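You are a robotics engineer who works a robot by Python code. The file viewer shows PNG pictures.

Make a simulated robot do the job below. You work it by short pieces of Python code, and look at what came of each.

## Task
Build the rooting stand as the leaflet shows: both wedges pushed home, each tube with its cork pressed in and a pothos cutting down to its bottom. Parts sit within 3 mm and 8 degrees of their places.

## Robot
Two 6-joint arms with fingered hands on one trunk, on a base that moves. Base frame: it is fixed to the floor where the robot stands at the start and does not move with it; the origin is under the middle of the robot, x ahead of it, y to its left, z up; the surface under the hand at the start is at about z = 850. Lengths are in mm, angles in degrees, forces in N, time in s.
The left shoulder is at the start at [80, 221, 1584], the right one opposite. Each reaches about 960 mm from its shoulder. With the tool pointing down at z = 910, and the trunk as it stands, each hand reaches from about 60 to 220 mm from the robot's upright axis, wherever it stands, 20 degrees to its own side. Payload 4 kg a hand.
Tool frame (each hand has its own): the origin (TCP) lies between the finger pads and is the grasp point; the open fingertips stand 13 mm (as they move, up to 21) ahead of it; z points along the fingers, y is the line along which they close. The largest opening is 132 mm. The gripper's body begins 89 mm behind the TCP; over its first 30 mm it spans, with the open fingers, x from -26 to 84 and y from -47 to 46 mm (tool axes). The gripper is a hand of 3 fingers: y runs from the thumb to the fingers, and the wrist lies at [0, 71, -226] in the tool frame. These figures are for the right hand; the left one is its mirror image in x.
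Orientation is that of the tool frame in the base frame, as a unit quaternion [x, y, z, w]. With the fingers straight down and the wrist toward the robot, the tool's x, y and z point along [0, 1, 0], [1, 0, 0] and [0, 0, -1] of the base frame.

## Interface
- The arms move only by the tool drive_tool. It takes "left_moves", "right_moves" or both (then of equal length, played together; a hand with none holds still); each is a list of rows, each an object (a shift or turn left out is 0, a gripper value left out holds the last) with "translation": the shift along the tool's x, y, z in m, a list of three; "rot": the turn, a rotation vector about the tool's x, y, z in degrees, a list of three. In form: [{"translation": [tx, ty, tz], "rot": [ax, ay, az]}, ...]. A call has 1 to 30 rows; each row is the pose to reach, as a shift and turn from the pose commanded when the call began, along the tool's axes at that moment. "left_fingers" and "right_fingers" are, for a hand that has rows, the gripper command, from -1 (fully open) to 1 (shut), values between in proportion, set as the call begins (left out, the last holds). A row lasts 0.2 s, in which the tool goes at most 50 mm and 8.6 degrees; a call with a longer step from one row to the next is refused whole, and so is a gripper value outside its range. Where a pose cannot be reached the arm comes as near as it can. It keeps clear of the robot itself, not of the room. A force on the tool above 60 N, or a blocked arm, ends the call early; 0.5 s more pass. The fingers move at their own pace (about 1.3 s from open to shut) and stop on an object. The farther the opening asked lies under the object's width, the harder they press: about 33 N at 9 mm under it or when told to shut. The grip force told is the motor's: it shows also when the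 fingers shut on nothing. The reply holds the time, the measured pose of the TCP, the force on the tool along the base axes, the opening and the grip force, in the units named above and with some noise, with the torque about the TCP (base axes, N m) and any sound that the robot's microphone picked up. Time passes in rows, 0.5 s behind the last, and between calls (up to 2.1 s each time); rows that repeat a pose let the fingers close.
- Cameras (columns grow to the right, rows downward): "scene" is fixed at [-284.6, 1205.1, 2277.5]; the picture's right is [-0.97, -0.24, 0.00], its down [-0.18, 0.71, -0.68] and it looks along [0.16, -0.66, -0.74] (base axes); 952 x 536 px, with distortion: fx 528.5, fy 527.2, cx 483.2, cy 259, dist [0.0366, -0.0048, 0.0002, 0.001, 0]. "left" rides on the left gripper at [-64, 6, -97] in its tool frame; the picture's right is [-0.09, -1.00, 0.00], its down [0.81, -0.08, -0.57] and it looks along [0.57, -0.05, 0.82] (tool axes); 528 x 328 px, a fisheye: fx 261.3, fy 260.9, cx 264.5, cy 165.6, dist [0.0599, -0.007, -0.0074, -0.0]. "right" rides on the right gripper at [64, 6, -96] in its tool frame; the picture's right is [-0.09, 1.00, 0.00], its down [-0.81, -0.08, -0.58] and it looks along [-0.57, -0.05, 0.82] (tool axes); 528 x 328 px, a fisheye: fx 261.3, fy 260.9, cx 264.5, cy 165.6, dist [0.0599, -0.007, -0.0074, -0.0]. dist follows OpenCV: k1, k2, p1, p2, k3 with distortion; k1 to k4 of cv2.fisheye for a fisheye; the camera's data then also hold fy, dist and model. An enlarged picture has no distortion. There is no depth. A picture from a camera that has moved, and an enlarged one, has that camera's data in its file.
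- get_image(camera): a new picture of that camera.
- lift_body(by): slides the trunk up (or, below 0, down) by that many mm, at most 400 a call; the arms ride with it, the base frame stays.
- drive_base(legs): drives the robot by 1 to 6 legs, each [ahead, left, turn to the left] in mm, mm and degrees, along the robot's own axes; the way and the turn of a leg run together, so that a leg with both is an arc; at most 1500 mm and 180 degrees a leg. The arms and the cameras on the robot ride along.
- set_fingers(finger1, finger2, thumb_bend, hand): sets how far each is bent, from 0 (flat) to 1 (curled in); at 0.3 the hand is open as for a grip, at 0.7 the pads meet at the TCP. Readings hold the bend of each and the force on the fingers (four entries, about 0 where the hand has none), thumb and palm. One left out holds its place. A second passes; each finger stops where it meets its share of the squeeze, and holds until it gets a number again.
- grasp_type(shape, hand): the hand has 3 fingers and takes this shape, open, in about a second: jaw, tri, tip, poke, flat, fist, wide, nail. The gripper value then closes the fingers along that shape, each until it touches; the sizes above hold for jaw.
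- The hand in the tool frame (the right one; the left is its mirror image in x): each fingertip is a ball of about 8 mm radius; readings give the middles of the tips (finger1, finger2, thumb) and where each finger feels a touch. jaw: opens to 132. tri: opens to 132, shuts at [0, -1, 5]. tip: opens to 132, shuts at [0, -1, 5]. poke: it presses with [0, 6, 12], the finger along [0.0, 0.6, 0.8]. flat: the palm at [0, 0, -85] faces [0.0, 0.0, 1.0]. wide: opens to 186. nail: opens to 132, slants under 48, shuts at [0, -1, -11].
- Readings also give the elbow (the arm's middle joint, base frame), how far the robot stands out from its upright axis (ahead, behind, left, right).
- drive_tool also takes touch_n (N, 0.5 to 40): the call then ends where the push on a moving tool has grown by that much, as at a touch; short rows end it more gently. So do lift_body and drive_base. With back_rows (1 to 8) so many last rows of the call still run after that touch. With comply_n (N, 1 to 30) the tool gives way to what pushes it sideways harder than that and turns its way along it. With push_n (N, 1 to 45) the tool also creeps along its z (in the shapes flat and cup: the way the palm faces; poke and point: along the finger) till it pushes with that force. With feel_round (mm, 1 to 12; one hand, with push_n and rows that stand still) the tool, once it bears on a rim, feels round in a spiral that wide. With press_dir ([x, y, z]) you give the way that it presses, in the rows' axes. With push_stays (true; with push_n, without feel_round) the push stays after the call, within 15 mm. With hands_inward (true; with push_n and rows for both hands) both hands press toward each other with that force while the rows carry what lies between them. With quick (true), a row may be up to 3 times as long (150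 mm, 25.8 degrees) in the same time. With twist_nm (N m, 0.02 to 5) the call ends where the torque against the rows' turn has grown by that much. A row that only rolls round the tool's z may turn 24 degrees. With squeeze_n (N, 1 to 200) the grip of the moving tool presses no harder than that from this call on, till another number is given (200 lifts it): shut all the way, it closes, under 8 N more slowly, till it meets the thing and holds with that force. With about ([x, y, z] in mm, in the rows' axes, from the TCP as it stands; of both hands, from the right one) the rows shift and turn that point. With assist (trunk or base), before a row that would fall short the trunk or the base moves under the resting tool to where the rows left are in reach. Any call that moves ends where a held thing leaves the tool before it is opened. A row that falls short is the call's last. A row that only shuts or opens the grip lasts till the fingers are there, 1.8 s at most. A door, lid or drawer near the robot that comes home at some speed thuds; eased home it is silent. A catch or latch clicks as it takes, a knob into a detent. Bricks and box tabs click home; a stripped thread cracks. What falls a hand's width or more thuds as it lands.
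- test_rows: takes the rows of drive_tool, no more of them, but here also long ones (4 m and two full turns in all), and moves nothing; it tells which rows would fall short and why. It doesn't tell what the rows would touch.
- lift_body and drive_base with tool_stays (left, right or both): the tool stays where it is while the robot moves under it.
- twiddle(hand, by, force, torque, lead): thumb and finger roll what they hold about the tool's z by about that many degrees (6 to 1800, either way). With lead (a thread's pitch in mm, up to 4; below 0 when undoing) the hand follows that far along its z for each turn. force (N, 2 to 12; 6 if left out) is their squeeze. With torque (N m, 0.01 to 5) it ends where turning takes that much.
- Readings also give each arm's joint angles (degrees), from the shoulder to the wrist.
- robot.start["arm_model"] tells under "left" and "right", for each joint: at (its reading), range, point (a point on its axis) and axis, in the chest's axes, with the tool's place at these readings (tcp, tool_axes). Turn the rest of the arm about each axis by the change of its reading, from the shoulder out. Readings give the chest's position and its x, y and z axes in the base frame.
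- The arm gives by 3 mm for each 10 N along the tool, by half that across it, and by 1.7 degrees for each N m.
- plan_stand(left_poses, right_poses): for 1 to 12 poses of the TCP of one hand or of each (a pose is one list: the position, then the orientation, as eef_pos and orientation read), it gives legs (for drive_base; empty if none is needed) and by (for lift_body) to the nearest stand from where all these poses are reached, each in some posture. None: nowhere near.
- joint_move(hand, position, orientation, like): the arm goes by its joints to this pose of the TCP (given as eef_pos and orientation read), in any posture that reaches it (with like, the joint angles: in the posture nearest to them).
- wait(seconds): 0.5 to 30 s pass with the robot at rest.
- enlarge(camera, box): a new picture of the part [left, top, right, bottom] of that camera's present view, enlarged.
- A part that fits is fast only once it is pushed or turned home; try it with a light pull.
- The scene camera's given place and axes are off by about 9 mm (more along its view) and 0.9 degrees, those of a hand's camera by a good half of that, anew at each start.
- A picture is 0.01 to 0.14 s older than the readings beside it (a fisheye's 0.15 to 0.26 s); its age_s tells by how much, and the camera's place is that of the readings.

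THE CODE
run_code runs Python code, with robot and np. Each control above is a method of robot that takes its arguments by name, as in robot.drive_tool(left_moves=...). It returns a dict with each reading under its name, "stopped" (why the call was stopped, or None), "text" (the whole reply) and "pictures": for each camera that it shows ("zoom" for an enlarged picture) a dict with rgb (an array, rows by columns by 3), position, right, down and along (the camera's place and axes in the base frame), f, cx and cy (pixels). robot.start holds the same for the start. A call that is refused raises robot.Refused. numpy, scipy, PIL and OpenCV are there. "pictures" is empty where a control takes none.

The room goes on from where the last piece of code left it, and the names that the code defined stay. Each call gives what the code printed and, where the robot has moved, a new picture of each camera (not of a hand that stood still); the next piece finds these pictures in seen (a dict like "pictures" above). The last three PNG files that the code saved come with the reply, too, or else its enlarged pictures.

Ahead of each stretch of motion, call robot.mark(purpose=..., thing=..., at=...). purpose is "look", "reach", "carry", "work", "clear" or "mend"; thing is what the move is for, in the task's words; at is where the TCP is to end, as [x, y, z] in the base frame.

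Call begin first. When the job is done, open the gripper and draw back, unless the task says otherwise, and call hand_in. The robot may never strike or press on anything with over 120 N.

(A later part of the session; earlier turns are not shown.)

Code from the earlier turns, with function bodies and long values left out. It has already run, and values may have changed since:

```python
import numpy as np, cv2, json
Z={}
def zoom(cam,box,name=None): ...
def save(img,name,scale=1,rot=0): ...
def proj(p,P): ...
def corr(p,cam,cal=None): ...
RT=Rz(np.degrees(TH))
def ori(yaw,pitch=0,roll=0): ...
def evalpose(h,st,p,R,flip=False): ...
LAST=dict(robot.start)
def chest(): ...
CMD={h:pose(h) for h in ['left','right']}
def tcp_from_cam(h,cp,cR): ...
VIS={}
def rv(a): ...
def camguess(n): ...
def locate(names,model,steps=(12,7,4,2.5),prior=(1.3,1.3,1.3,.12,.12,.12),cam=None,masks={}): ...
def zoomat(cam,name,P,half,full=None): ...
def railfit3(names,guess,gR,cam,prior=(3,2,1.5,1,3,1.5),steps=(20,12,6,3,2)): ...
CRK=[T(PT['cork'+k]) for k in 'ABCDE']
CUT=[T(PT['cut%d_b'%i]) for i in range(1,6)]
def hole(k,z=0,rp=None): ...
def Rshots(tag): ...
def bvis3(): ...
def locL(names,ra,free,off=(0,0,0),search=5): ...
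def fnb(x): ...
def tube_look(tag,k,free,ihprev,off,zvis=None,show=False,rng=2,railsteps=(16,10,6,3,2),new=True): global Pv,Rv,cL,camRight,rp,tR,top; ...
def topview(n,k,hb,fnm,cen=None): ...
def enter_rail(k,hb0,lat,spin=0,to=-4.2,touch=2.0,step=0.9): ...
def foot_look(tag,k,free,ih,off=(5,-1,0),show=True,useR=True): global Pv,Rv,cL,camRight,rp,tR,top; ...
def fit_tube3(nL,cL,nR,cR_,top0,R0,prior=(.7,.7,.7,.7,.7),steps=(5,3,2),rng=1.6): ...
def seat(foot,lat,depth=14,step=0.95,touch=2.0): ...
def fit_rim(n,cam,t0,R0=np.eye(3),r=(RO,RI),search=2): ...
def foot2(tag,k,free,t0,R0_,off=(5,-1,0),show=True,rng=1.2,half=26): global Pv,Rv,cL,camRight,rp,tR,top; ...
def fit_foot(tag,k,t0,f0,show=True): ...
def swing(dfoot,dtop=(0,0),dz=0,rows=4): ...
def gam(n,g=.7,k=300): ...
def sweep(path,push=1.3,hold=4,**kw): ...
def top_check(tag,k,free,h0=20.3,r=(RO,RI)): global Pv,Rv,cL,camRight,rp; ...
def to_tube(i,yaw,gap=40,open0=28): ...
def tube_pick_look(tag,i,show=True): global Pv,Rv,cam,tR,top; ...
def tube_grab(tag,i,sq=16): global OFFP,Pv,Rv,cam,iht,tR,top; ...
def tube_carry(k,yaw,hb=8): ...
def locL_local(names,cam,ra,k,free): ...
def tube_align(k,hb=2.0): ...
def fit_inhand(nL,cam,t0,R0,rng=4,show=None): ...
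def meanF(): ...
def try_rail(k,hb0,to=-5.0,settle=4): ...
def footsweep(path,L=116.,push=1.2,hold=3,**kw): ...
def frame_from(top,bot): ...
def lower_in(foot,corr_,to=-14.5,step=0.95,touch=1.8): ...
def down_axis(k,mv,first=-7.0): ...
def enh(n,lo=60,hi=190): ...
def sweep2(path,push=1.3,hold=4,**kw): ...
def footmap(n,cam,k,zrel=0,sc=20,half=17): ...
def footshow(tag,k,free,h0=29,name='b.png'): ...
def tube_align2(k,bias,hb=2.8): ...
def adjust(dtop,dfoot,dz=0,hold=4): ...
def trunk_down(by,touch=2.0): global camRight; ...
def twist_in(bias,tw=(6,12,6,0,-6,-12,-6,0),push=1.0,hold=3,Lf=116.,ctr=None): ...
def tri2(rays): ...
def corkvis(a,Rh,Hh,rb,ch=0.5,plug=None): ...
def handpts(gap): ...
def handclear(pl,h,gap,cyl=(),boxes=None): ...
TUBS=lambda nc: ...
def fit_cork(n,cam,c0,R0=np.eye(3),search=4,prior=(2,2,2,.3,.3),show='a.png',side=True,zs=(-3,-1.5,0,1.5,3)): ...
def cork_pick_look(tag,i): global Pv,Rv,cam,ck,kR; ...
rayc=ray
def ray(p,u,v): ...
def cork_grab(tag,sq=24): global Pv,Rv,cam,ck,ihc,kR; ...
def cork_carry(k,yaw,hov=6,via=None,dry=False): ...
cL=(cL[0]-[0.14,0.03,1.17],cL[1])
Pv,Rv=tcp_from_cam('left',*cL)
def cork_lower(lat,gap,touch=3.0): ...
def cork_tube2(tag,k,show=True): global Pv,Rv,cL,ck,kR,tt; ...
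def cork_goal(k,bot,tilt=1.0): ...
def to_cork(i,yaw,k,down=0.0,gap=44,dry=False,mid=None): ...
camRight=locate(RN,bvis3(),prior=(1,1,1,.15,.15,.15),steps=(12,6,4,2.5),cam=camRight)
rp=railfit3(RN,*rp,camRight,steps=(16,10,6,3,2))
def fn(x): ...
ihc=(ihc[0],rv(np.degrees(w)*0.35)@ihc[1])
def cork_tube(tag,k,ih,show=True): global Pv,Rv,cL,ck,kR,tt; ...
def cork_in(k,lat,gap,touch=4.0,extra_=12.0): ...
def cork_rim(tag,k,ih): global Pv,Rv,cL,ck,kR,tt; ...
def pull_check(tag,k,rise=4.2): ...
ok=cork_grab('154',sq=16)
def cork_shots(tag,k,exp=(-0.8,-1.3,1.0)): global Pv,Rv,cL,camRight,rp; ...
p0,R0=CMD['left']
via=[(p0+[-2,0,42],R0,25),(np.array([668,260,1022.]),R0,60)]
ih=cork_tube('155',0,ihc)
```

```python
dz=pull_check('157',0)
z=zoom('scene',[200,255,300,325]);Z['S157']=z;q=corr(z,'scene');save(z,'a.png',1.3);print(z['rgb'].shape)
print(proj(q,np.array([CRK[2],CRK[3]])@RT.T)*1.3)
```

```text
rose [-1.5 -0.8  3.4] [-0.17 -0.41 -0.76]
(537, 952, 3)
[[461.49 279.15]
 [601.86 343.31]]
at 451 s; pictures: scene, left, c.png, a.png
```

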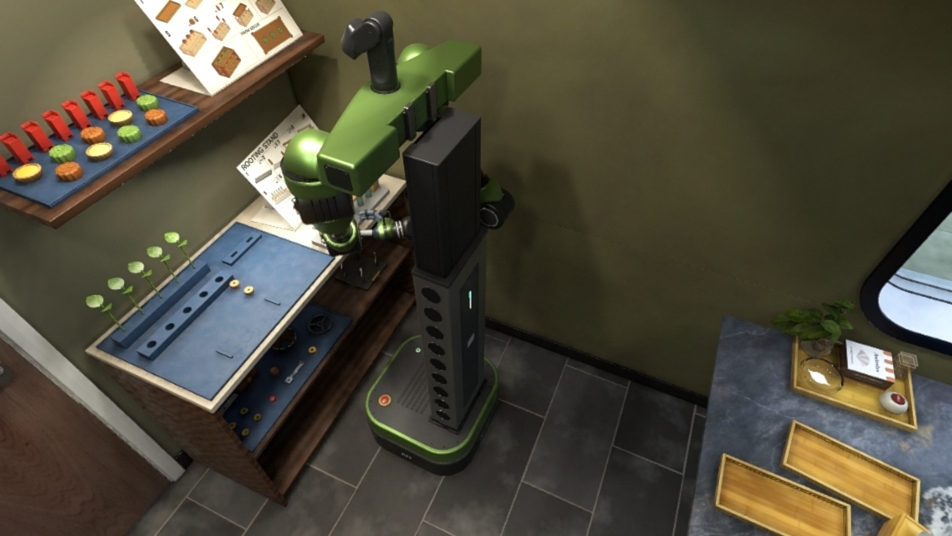

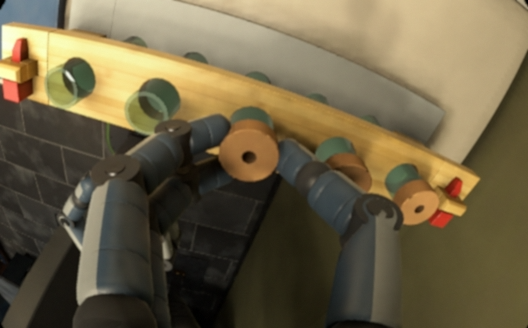

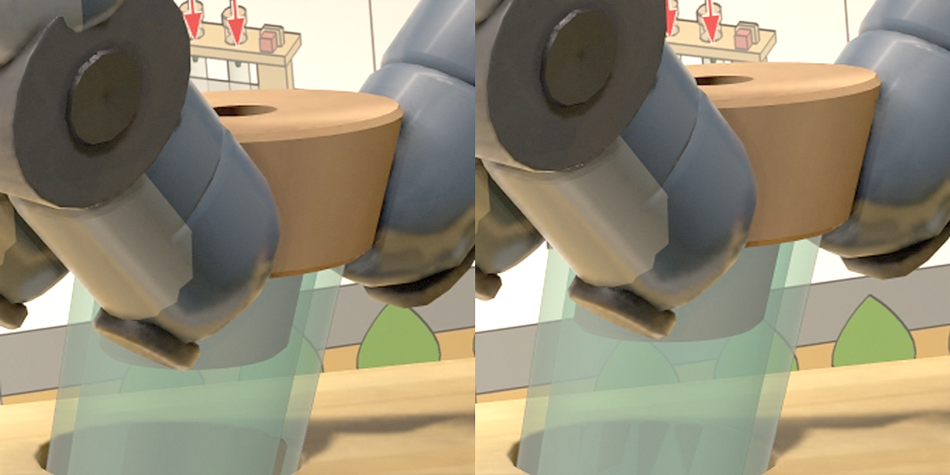

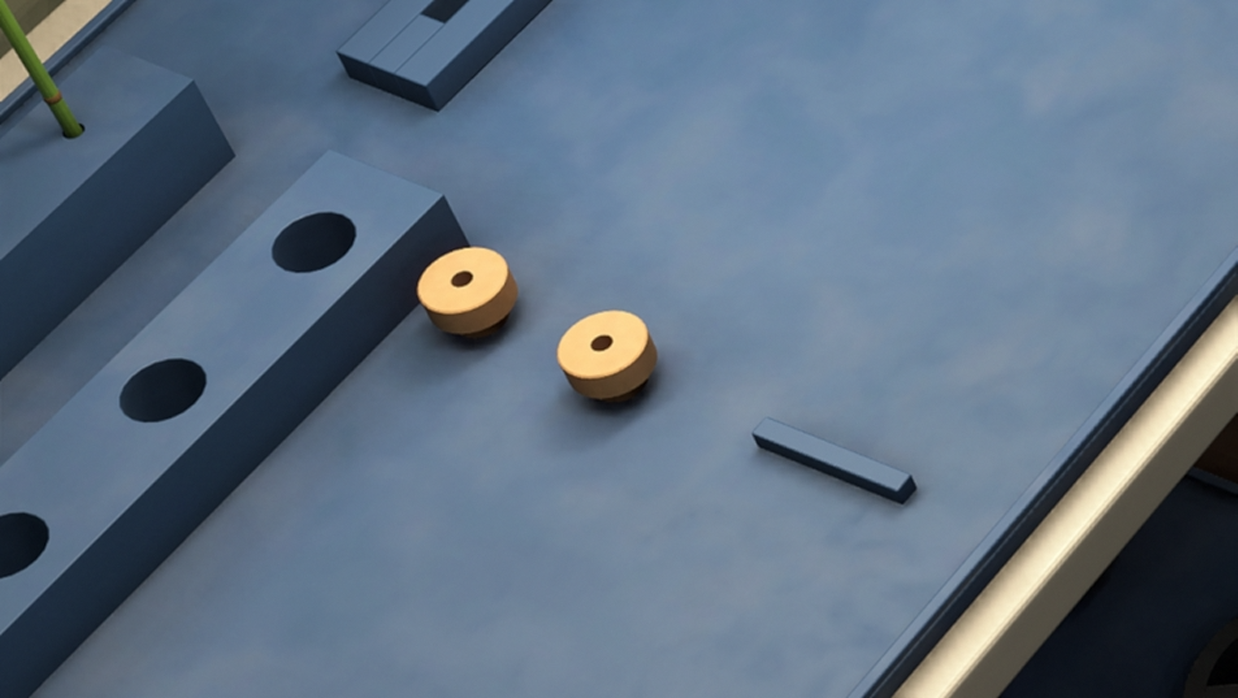

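```python
def Sray(u,v,s=1.3):
    o,d=ray(q,(u+.5)/s-.5,(v+.5)/s-.5);return RT.T@o,RT.T@d
def onzT(r_,z): o,d=r_;return o+d*(z-o[2])/d[2]
a_=onzT(Sray(200,533),856.3);b_=onzT(Sray(400,325),856.3);print(a_,b_)
for z_ in (880,884,888): print(z_,onzT(Sray(444,195),z_),onzT(Sray(200,433),z_),onzT(Sray(314,241),z_))
print('rib',onzT(Sray(762,425),863),onzT(Sray(905,482),863))
for yaw in (90,100,110): print(yaw,evalpose('left',(137,218,0,chest()[0][2]),CRK[2],ori(yaw)))
```

```text
[743.51 561.94 856.3 ] [748.88 465.87 856.3 ]
880 [755.81 426.8  880.  ] [753.02 540.76 880.  ] [780.28 461.99 880.  ]
884 [752.14 428.81 884.  ] [749.36 542.44 884.  ] [776.54 463.9  884.  ]
888 [748.48 430.82 888.  ] [745.7  544.12 888.  ] [772.81 465.81 888.  ]
rib [604.06 448.12 863.  ] [545.49 445.79 863.  ]
90 m  15 D 621 q[  9  21  73  40 -99  86] el[ 379  466 1115] wr[ 718  522 1103]
100 m  21 D 610 q[  9  19  76  40 -94  94] el[ 366  464 1109] wr[ 706  521 1103]
110 m  26 D 600 q[  9  17  79  39 -88 102] el[ 354  462 1103] wr[ 694  518 1103]
at 451 s; pictures: none, as the robot has not moved
```

```python
OFFC=np.array([2.2,-1.9,1.0])
r=to_cork(3,108,0,down=3.0);cork_pick_look('158',3)
```

```text
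hand [ 17  15  25  26  27  35  51  81 117 138 109  77  51  38  36]
left t458.3 p [662.88 446.74 878.8 ] y [-0.31  0.95 -0.01] z [ 0.01 -0.01 -1.  ] F [-0.35 -0.28 -0.6 ] gap 42.2 gf 0.0 q [ 10.    7.5  92.2  40.  -92.1 102.2]
cork [658.98 449.34 876.32] [-0.  0.  1.] [0.06 0.03 0.11 0.16 0.13] n=80/80 in=80 med=0.20
in tool [-0.27  1.6   0.44] CMD-Pv [ 8.3 -0.2  4.3] true-CMD [-3.   2.5 -3.5]
at 458 s; pictures: scene, left, a.png
```

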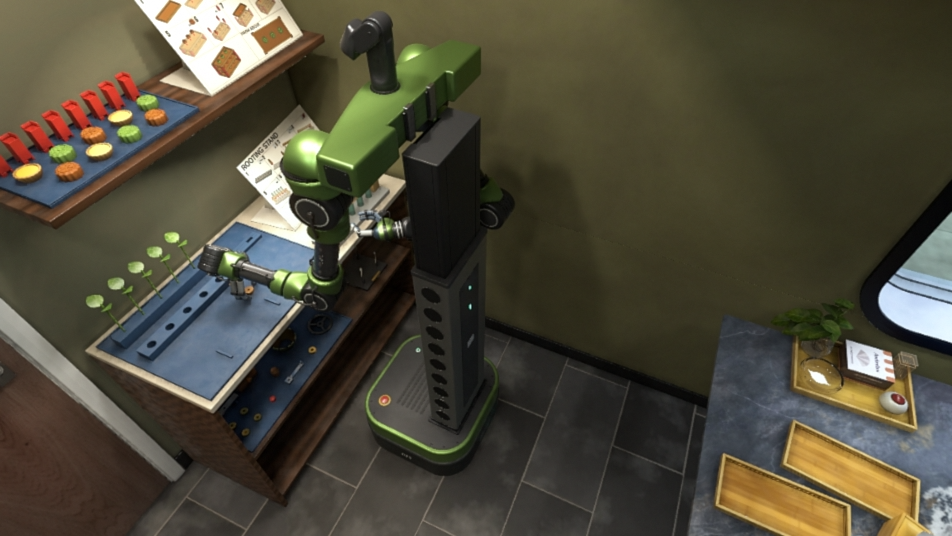

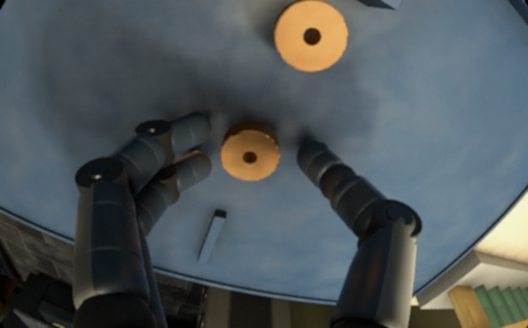

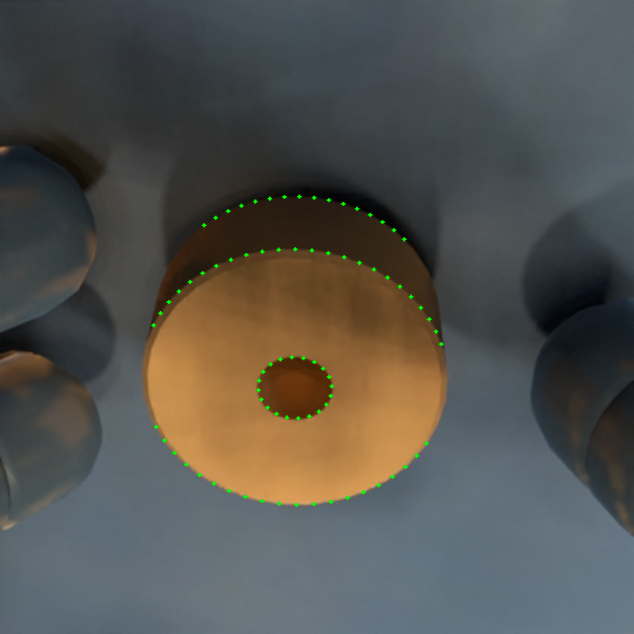

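```python
GC=np.array([0.6,2.6,-0.5]);ok=cork_grab('159',sq=16);ft=LAST['left_fingertips'];ok=ok and abs(ft[0][1]-ft[1][1])<6;print(ok)
if ok:
    LEFTC=[2];p0,R0=CMD['left'];via=[(p0+[-2,0,42],R0,25),(np.array([630,290,1022.]),R0,70)]
    w=np.cross(ihc[1][:,2],[0,0,-1.]);ihc=(ihc[0],rv(np.degrees(w)*0.35)@ihc[1])
    OFFS=np.array([1.4,0.2,-1.2]);r=cork_carry(1,104,hov=5,via=via);print(LAST['left_fingertips'],LAST['left_finger forces']);cork_shots('160',1);ih=cork_tube('160',1,ihc);print(ih[0],ih[1][:,2])
```

```text
left t461.0 p [665.15 446.07 877.  ] y [-0.31  0.95 -0.01] z [ 0.01 -0.01 -1.  ] F [0.59 0.12 0.2 ] gap 21.5 gf 15.8 q [  9.9   7.7  91.7  40.  -91.8 102.1]
[[-12.1, 20.6, 5.4], [11.3, 18.8, 5.3], [-0.5, -15.9, 2.9]] [8.0, 8.4, 0.1, 0.1, 15.4, 0.0]
cork [659.3  450.95 877.27] [-0.02  0.07  1.  ] [0.06 0.03 0.11 0.2  0.14] n=80/80 in=75 med=0.12
in tool [ 1.36  3.82 -1.68] [-0.01  0.06 -1.  ]
True
hand [228 220 192 167 144 118  89  59  39  35  34  31  17  11]
plug bottom over rail [-75 -44 -22   0  21  37  47  50  49  49  48  46  31  23] u [447 437 405 371 338 302 264 224 184 145 105  65  43  36]
left t465.4 p [585.61  35.14 994.9 ] y [-0.25  0.97  0.03] z [-0.    0.03 -1.  ] F [0.22 0.45 0.  ] gap 20.1 gf 15.8 q [-44.3  20.1  95.1  18.9 -81.5 151.2]
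[[-11.9, 18.9, 5.4], [11.8, 17.6, 4.9], [-0.7, -16.7, 4.3]] [7.8, 7.7, 0.0, 0.0, 14.0, 0.0]
cam [-0.02  0.22  0.06 -0.01 -0.   -0.01] [0.25 0.38 0.4  0.06 0.07 0.07] n=133/312 in=125 med=0.16
rail [583.92 -17.09 950.75] [0.15 0.05 0.21] n=238/580 in=229 med=0.24
camL [ 3.68 -4.23  1.23] [ 0.43 -0.02 -0.04] [0.15 0.49 0.15] n=229/738 in=209 med=0.25
Pv-CMD [-0.3 -1.9 -0.8]
cork [584.6   36.61 994.94] [ 0.01 -0.01  1.  ] [0.07 0.02 0.12 0.22 0.15] n=80/80 in=78 med=0.26
fit [-0.55 -0.03 -0.1   0.18  1.6   0.75 -0.11] [0.04 0.02 0.02 0.08 0.02 0.2  0.21] n=152/160 in=142 med=0.27
plug bottom - tube top [ 1.96 -0.65  4.49] axis [ 0.01 -0.01  1.  ] tube rel hole [-0.53 -0.08 19.2 ] Pv-CMD [-0.1 -0.3 -0. ]
[ 1.05  3.03 -1.64] [-0.01  0.03 -1.  ]
at 465 s; pictures: scene, left, a.png, b.png
```

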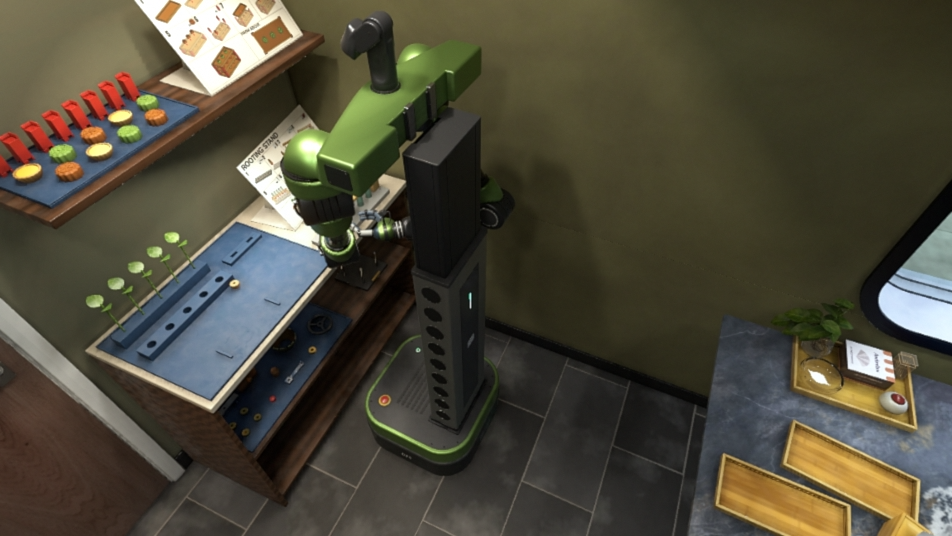

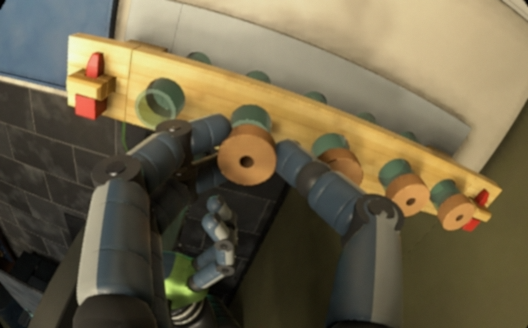

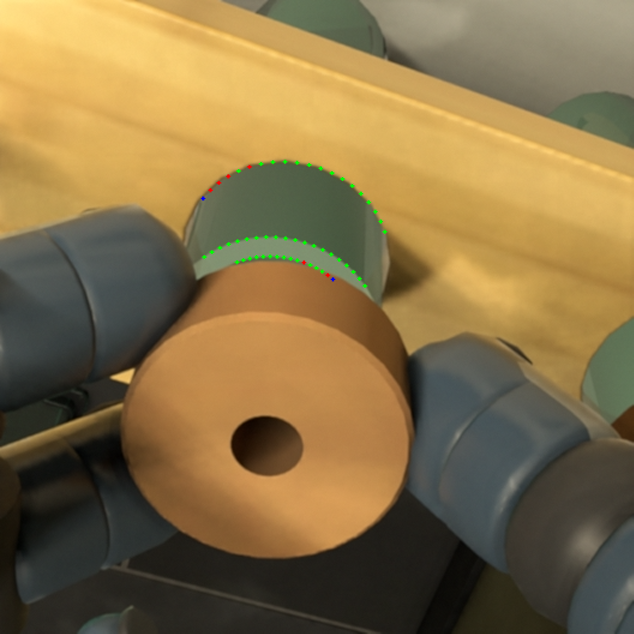

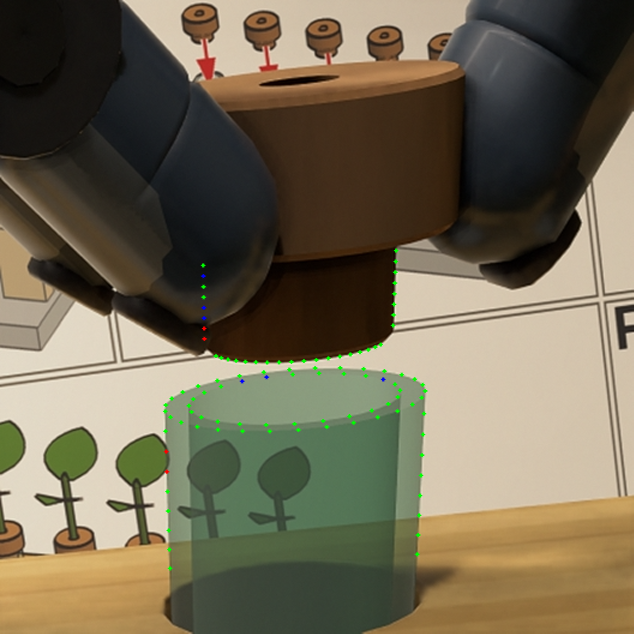

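```python
r=cork_in(1,(-1.5,0.2),4.4,touch=5.0,extra_=13.5);zoomat('right','R161',hole(1,22,rp),24);save(gam('R161',0.6,330),'b.png',1.2)
if 'snap' in r['text']: dz=pull_check('162',1)
```

```text
>> ['heard: snap', "stopped in row 17 (left hand): the force on the tool changed by as much as was asked; the commanded pose now lies on the row's line, as far along as the tool got"]
left t469.3 p [582.33  35.2  981.8 ] y [-0.25  0.97  0.02] z [ 0.01  0.02 -1.  ] F [ 0.65 -0.18  1.6 ] gap 20.1 gf 15.9 q [-44.5  18.8  94.7  18.7 -79.2 150.5]
went [ -3.28   0.05 -13.1 ] depth 8.7
rose [0.7 0.4 2.4] [-0.42 -0.58 -0.34]
at 470 s; pictures: scene, left, b.png, c.png
```

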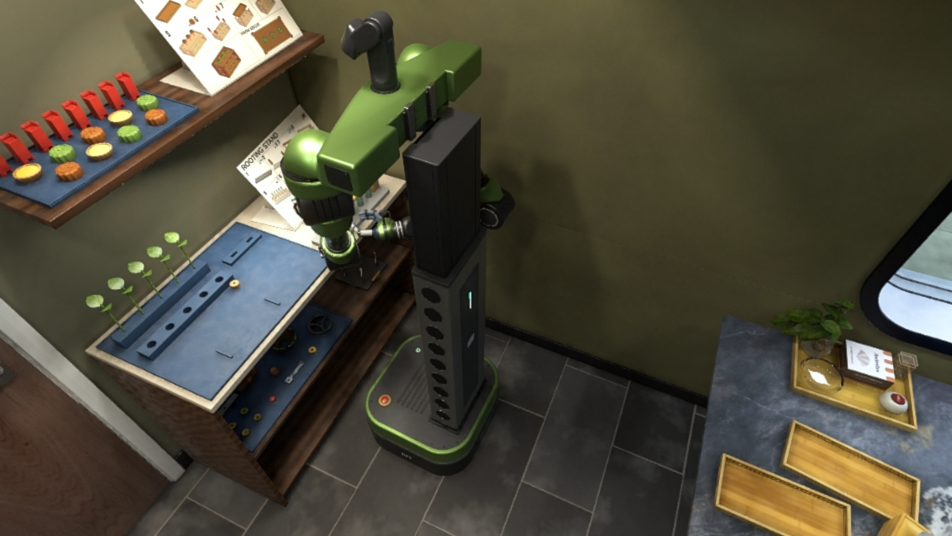

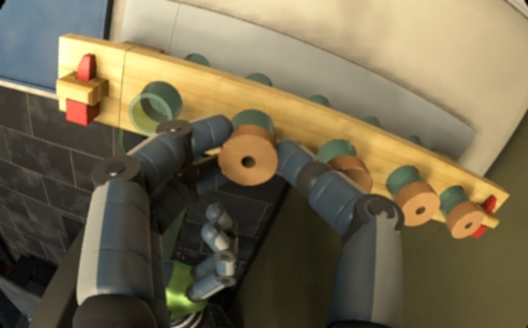

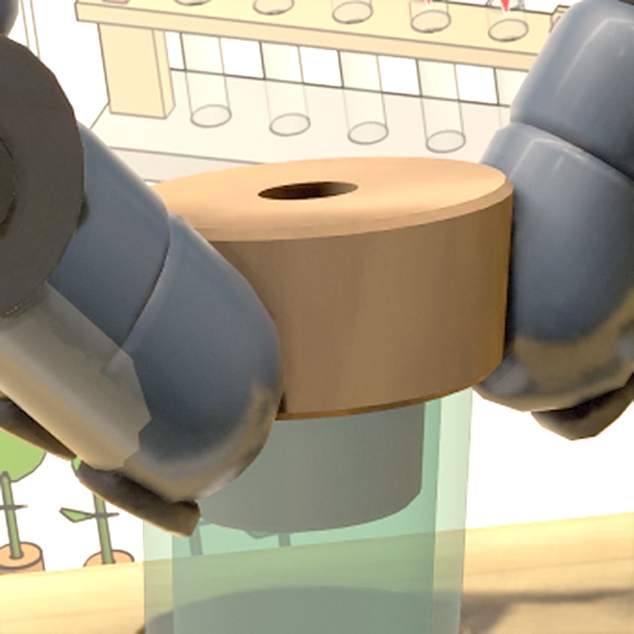

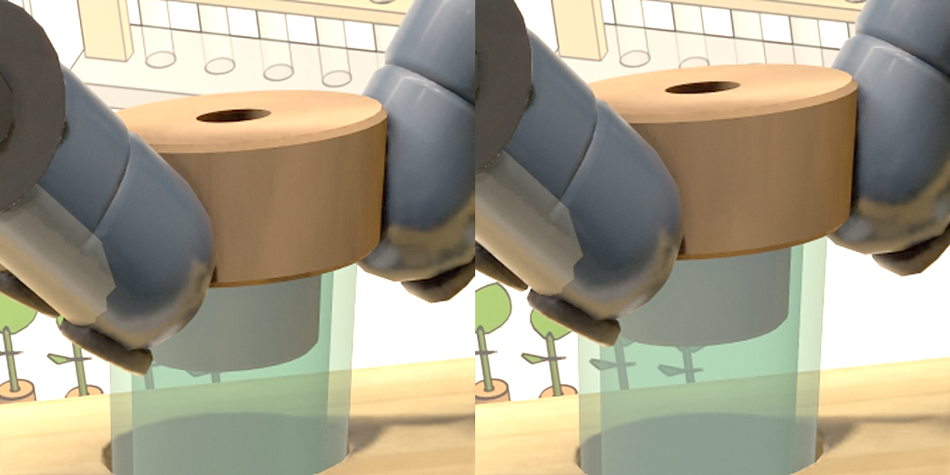

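```python
OFFC=np.array([1.4,-2.0,2.0])
r=to_cork(2,106,1,down=2.8);cork_pick_look('163',2)
```

```text
hand [ 18  17  27  34  49  72 102 138 174 203 221 240 247 249]
left t477.2 p [723.56 446.32 877.6 ] y [-0.28  0.96 -0.01] z [ 0.01 -0.01 -1.  ] F [-0.18 -0.14  0.2 ] gap 43.3 gf 0.1 q [  8.9  17.5  78.8  40.3 -89.9  99.6]
cork [722.23 450.64 875.56] [-0. -0.  1.] [0.06 0.02 0.1  0.16 0.13] n=80/80 in=80 med=0.15
in tool [-0.95  1.44  0.27] CMD-Pv [ 7.1 -2.1  6.2] true-CMD [-3.2  2.7 -4.7]
at 477 s; pictures: scene, left, a.png
```

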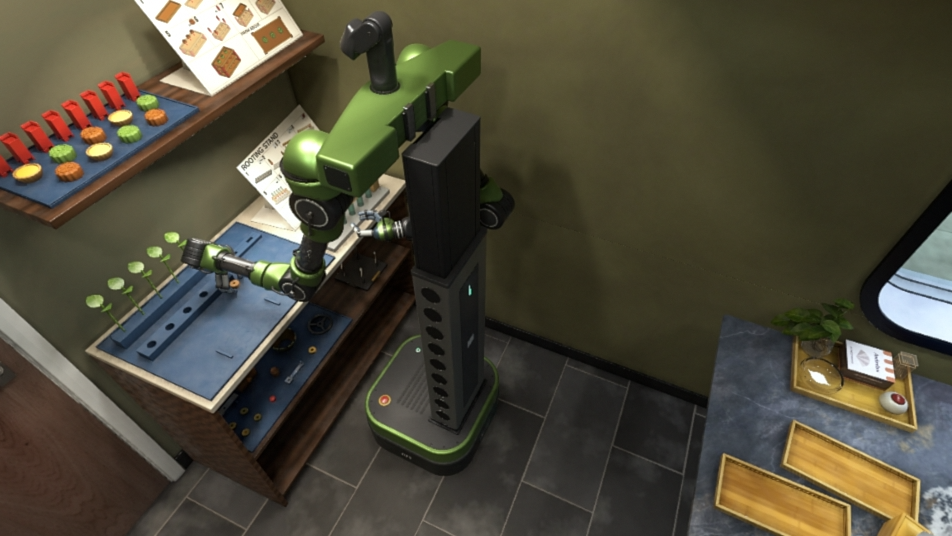

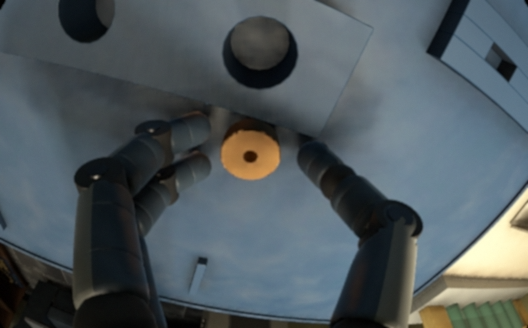

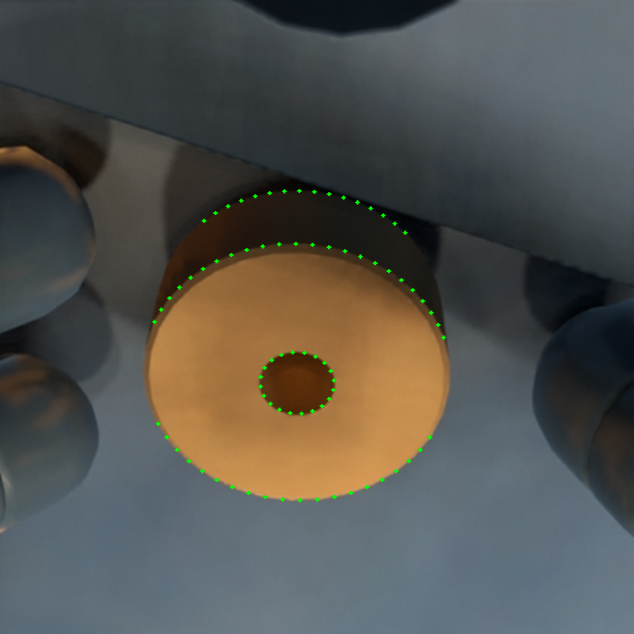

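```python
CMD['left']=(CMD['left'][0]-[0,0,2.5],CMD['left'][1])
GC=np.array([0.3,2.6,-0.5]);ok=cork_grab('164',sq=16);ft=LAST['left_fingertips'];ok=ok and abs(ft[0][1]-ft[1][1])<6;print(ok)
if ok:
    LEFTC=[];p0,R0=CMD['left'];via=[(p0+[-4,0,46],R0,22),(np.array([660,300,1022.]),R0,70)]
    w=np.cross(ihc[1][:,2],[0,0,-1.]);ihc=(ihc[0],rv(np.degrees(w)*0.4)@ihc[1])
    OFFS=np.array([0.6,0.2,-1.2]);r=cork_carry(2,100,hov=5,via=via);print(LAST['left_fingertips'],LAST['left_finger forces']);cork_shots('165',2);ih=cork_tube('165',2,ihc);print(ih[0],ih[1][:,2])
```

```text
left t480.5 p [725.66 445.52 876.9 ] y [-0.28  0.96 -0.01] z [ 0.01 -0.01 -1.  ] F [-0.31  0.04  0.  ] gap 21.1 gf 11.3 q [  8.8  17.8  78.2  40.3 -89.7  99.5]
[[-11.4, 20.0, 4.9], [12.1, 19.1, 5.5], [0.2, -17.1, 3.7]] [5.5, 5.1, 0.0, 0.0, 10.3, 0.0]
cork [721.33 450.62 876.24] [-0.01  0.04  1.  ] [0.07 0.03 0.12 0.2  0.15] n=78/80 in=76 med=0.17
in tool [ 0.73  3.58 -0.87] [-0.01  0.03 -1.  ]
True
hand [252 245 216 189 165 136 105  74  45  36  32  18  10]
plug bottom over rail [-76 -44 -21   0  21  38  47  50  50  49  48  32  24] u [446 439 409 377 345 310 274 236 198 159 121  99  92]
left t484.6 p [581.24  91.7  996.9 ] y [-0.18  0.98  0.01] z [ 0.    0.01 -1.  ] F [-0.08 -0.12 -0.2 ] gap 21.2 gf 11.2 q [-38.6  14.3 103.6  24.6 -86.3 144.2]
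[[-11.4, 20.0, 4.9], [12.1, 19.1, 5.5], [0.2, -17.1, 3.7]] [6.1, 4.9, 0.0, 0.0, 10.3, 0.0]
cam [-0.09  0.09  0.08 -0.   -0.    0.01] [0.25 0.38 0.4  0.06 0.07 0.07] n=132/312 in=125 med=0.16
rail [583.78 -17.06 950.81] [0.17 0.05 0.22] n=239/580 in=227 med=0.23
camL [ 5.14 -3.2   2.78] [ 0.82  0.29 -0.  ] [0.18 0.33 0.2 ] n=229/738 in=204 med=0.24
Pv-CMD [-1.3 -2.   2.6]
cork [582.18  92.66 998.81] [-0.   -0.02  1.  ] [0.07 0.02 0.12 0.22 0.15] n=79/80 in=78 med=0.20
fit [ 0.28 -0.98 -0.11 -0.58  1.97 -1.52  0.08] [0.04 0.02 0.01 0.1  0.02 0.26 0.27] n=158/160 in=152 med=0.22
plug bottom - tube top [-0.83  0.94  5.87] axis [-0.   -0.02  1.  ] tube rel hole [ 0.3  -1.03 19.19] Pv-CMD [-1.9 -0.   1.1]
[ 0.35  2.87 -1.12] [ 0.  0. -1.]
at 485 s; pictures: scene, left, a.png, b.png
```

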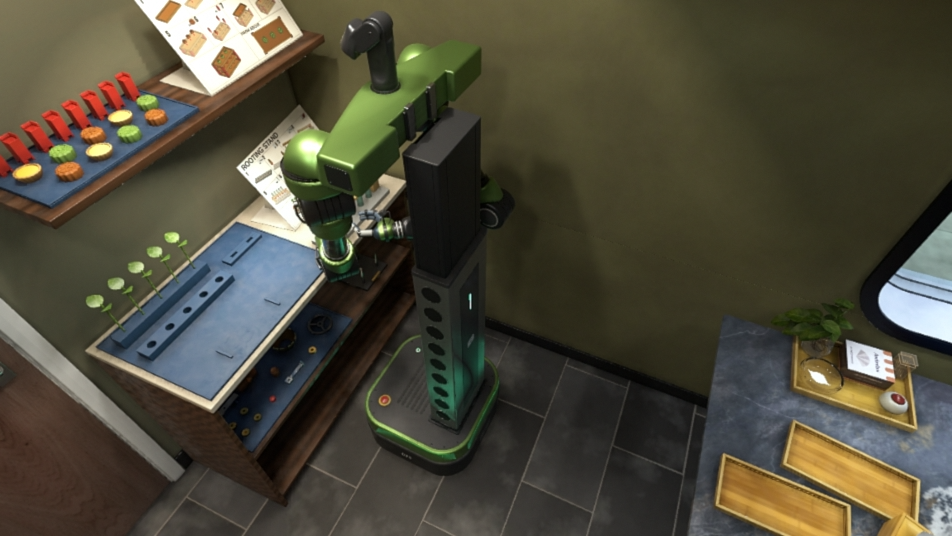

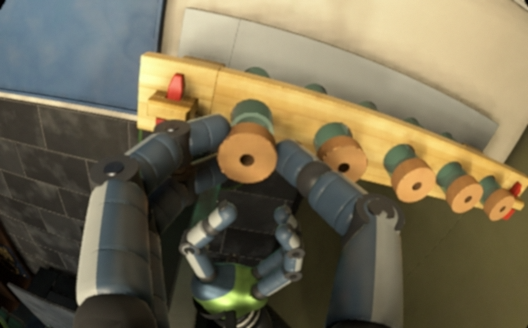

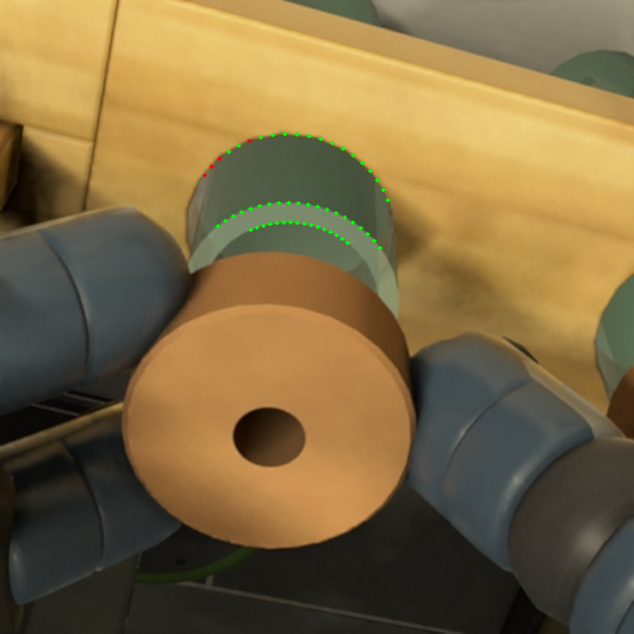

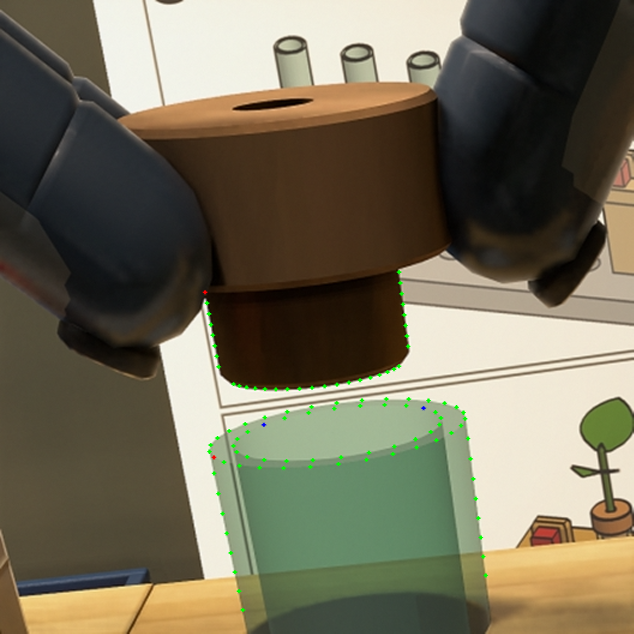

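```python
r=cork_in(2,(0.7,-1.3),5.9,touch=5.0,extra_=13.5);zoomat('right','R166',hole(2,22,rp),24);save(gam('R166',0.6,330),'b.png',1.2)
if 'snap' in r['text']: dz=pull_check('167',2)
```

```text
>> ['heard: snap', "stopped in row 17 (left hand): the force on the tool changed by as much as was asked; the commanded pose now lies on the row's line, as far along as the tool got"]
left t488.7 p [582.68  90.15 982.5 ] y [-0.18  0.98 -0.01] z [-0.   -0.01 -1.  ] F [-0.69  0.37  3.3 ] gap 21.2 gf 16.4 q [-38.   13.3 102.1  26.1 -83.5 142.8]
went [  1.43  -1.55 -14.4 ] depth 8.5
rose [0.2 0.7 1.9] [-0.01  0.3  -0.36]
at 490 s; pictures: scene, left, b.png, c.png
```

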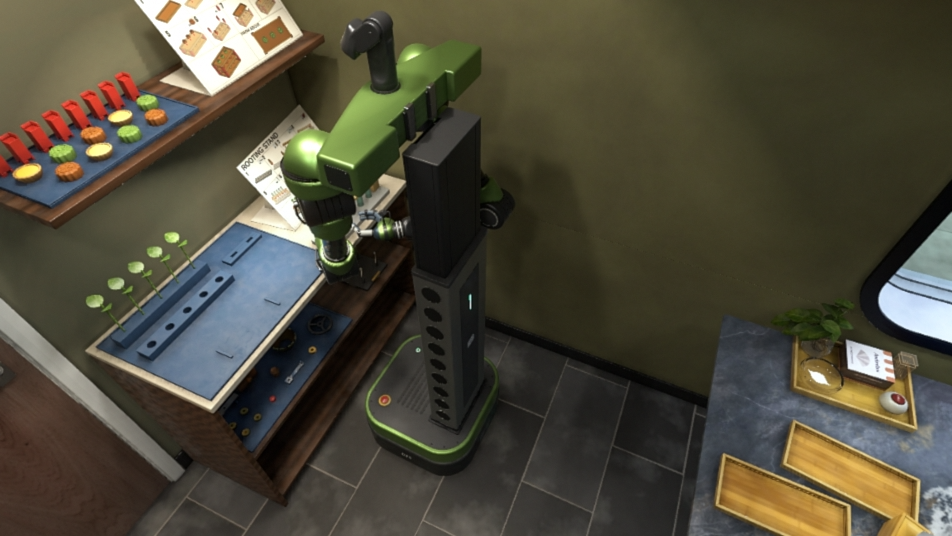

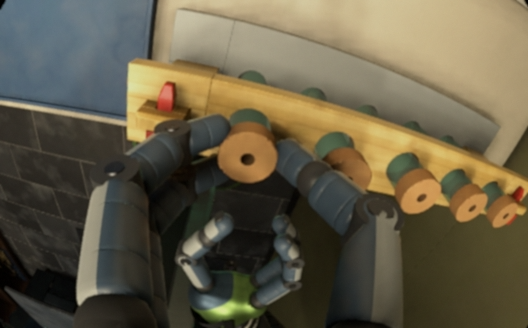

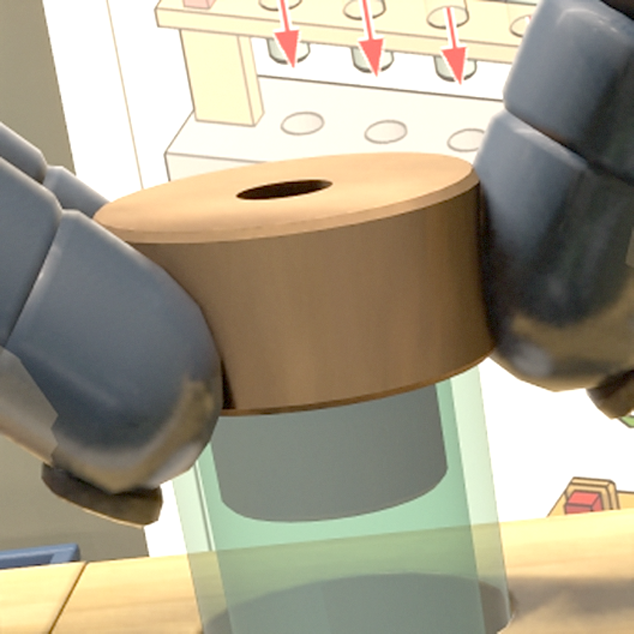

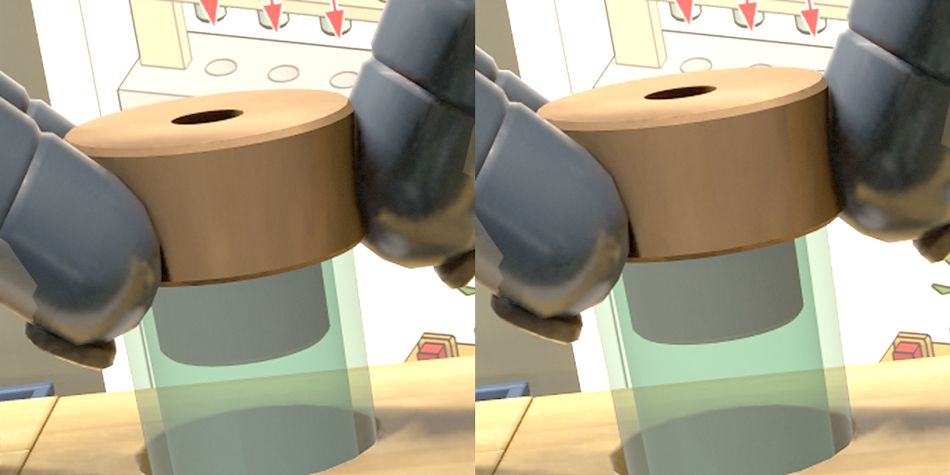

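```python
z=zoom('scene',[140,215,215,295]);Z['S168']=z;save(z,'a.png',1.2)
z=zoom('scene',[70,255,150,355]);Z['S168b']=z;save(z,'b.png',1.2)
zoomat('right','R168',[872,540,960],48);save(gam('R168',.7,330),'c.png',1.8);print(CUT)
```

```text
[array([874.36, 469.1 , 896.05]), array([872.08, 539.28, 896.18]), array([869.1 , 609.43, 896.15]), array([867.11, 679.71, 896.28]), array([864.06, 749.54, 896.2 ])]
at 490 s; pictures: a.png, b.png, c.png
```

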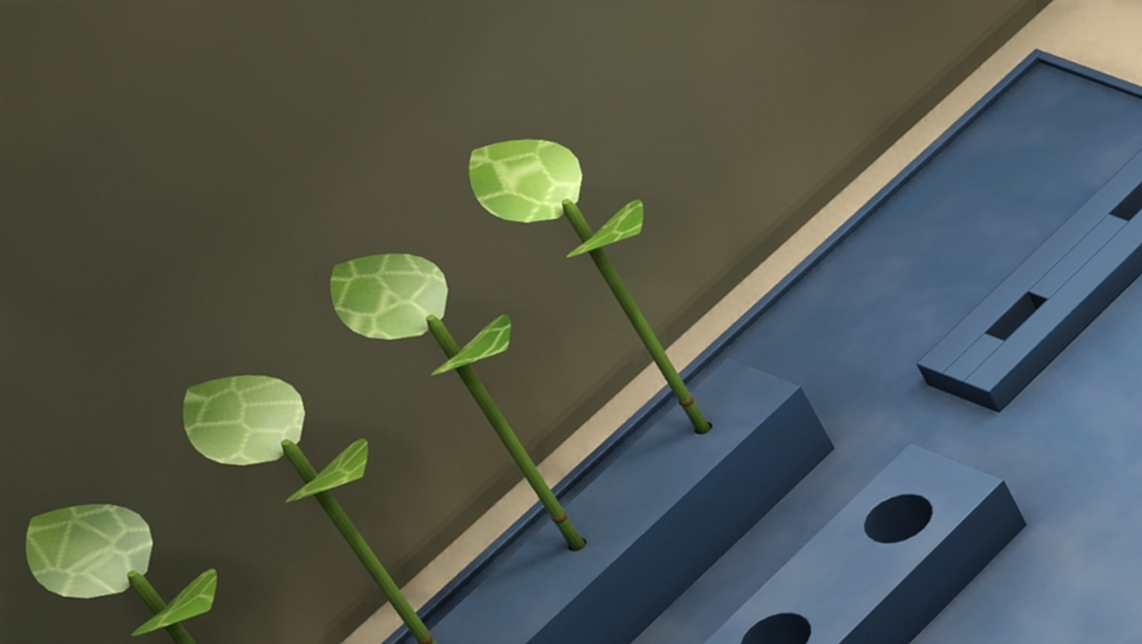

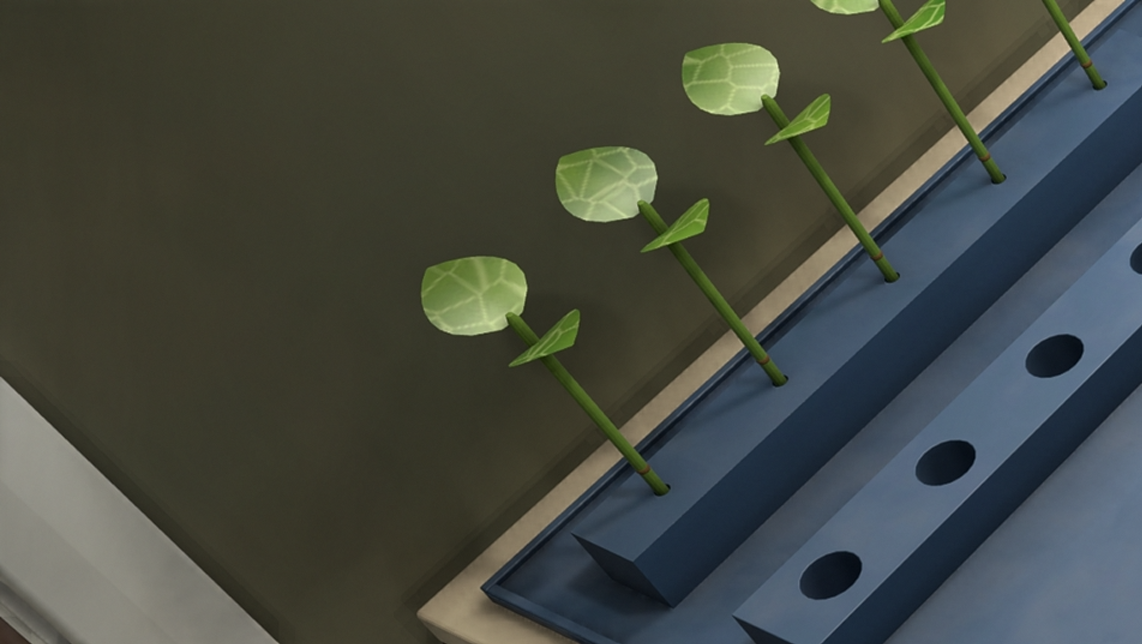

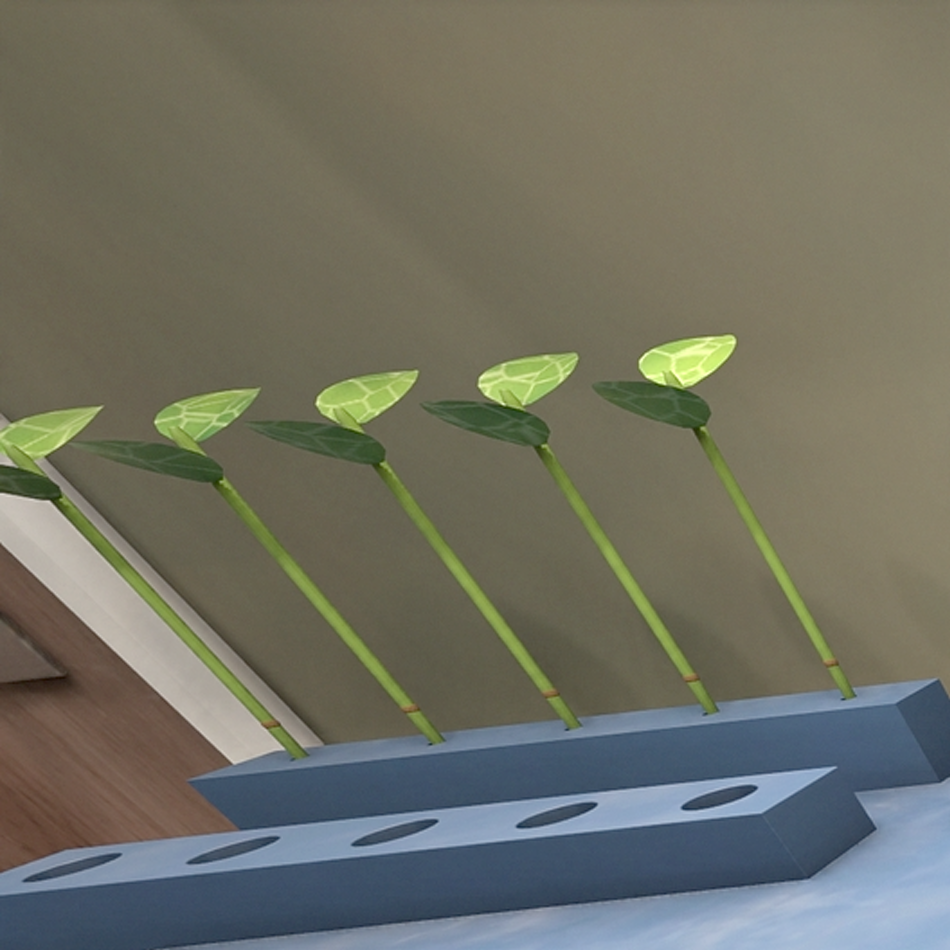

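```python
qS=corr(Z['S168'],'scene')
def Sr(u,v,s=1.2):
    o,d=ray(qS,(u+.5)/s-.5,(v+.5)/s-.5);return RT.T@o,RT.T@d
def Rr(u,v,s=1.8): return rayc('R168',camRight,((u+.5)/s-.5,(v+.5)/s-.5))
pts={0:dict(hole=((703,427),(848,697)),node=((688,402),(831,663)),top=((568,203),(668,373)),big=((472,151),(735,338)),small=((641,202),(594,385)),small2=((642,233),(594,385)),base=((594,249),(703,428))),
 1:dict(hole=((577,543),(709,712)),node=((561,518),(692,678)),top=((431,318),(505,390)),big=((333,262),(578,354)),small=((508,316),(422,405)),small2=((510,347),(422,405)),base=((461,364),(541,445)))}
for i,d in pts.items():
    h0=tri2([Sr(*d['hole'][0]),Rr(*d['hole'][1])])[0];print(i,'hole',h0.round(1))
    for k_,(a_,b_) in d.items():
        P,e_=tri2([Sr(*a_),Rr(*b_)]);print('  ',k_,(P-h0).round(1),e_)
```

```text
0 hole [873.4 469.5 897. ]
   hole [0. 0. 0.] [np.float64(0.44), np.float64(0.44)]
   node [ 1.1 -0.5 15.5] [np.float64(0.08), np.float64(0.08)]
   top [  6.4  -2.  130.7] [np.float64(0.1), np.float64(0.1)]
   big [ 53.3  -1.9 140.5] [np.float64(0.94), np.float64(0.94)]
   small [-31.   -7.4 133.7] [np.float64(6.98), np.float64(6.98)]
   small2 [-32.   -2.9 129.2] [np.float64(0.91), np.float64(0.91)]
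   base [  4.7  -1.7 109.3] [np.float64(2.77), np.float64(2.77)]
1 hole [870.3 539.6 897.5]
   hole [0. 0. 0.] [np.float64(0.61), np.float64(0.61)]
   node [ 1.8 -0.9 15.1] [np.float64(0.19), np.float64(0.19)]
   top [  7.3  -2.6 130.8] [np.float64(0.09), np.float64(0.09)]
   big [ 53.   -2.  141.5] [np.float64(0.06), np.float64(0.06)]
   small [-30.3  -9.5 133.3] [np.float64(7.11), np.float64(7.11)]
   small2 [-31.4  -5.  128.9] [np.float64(1.2), np.float64(1.2)]
   base [  4.3  -2.2 109.7] [np.float64(2.4), np.float64(2.4)]
at 490 s; pictures: none, as the robot has not moved
```

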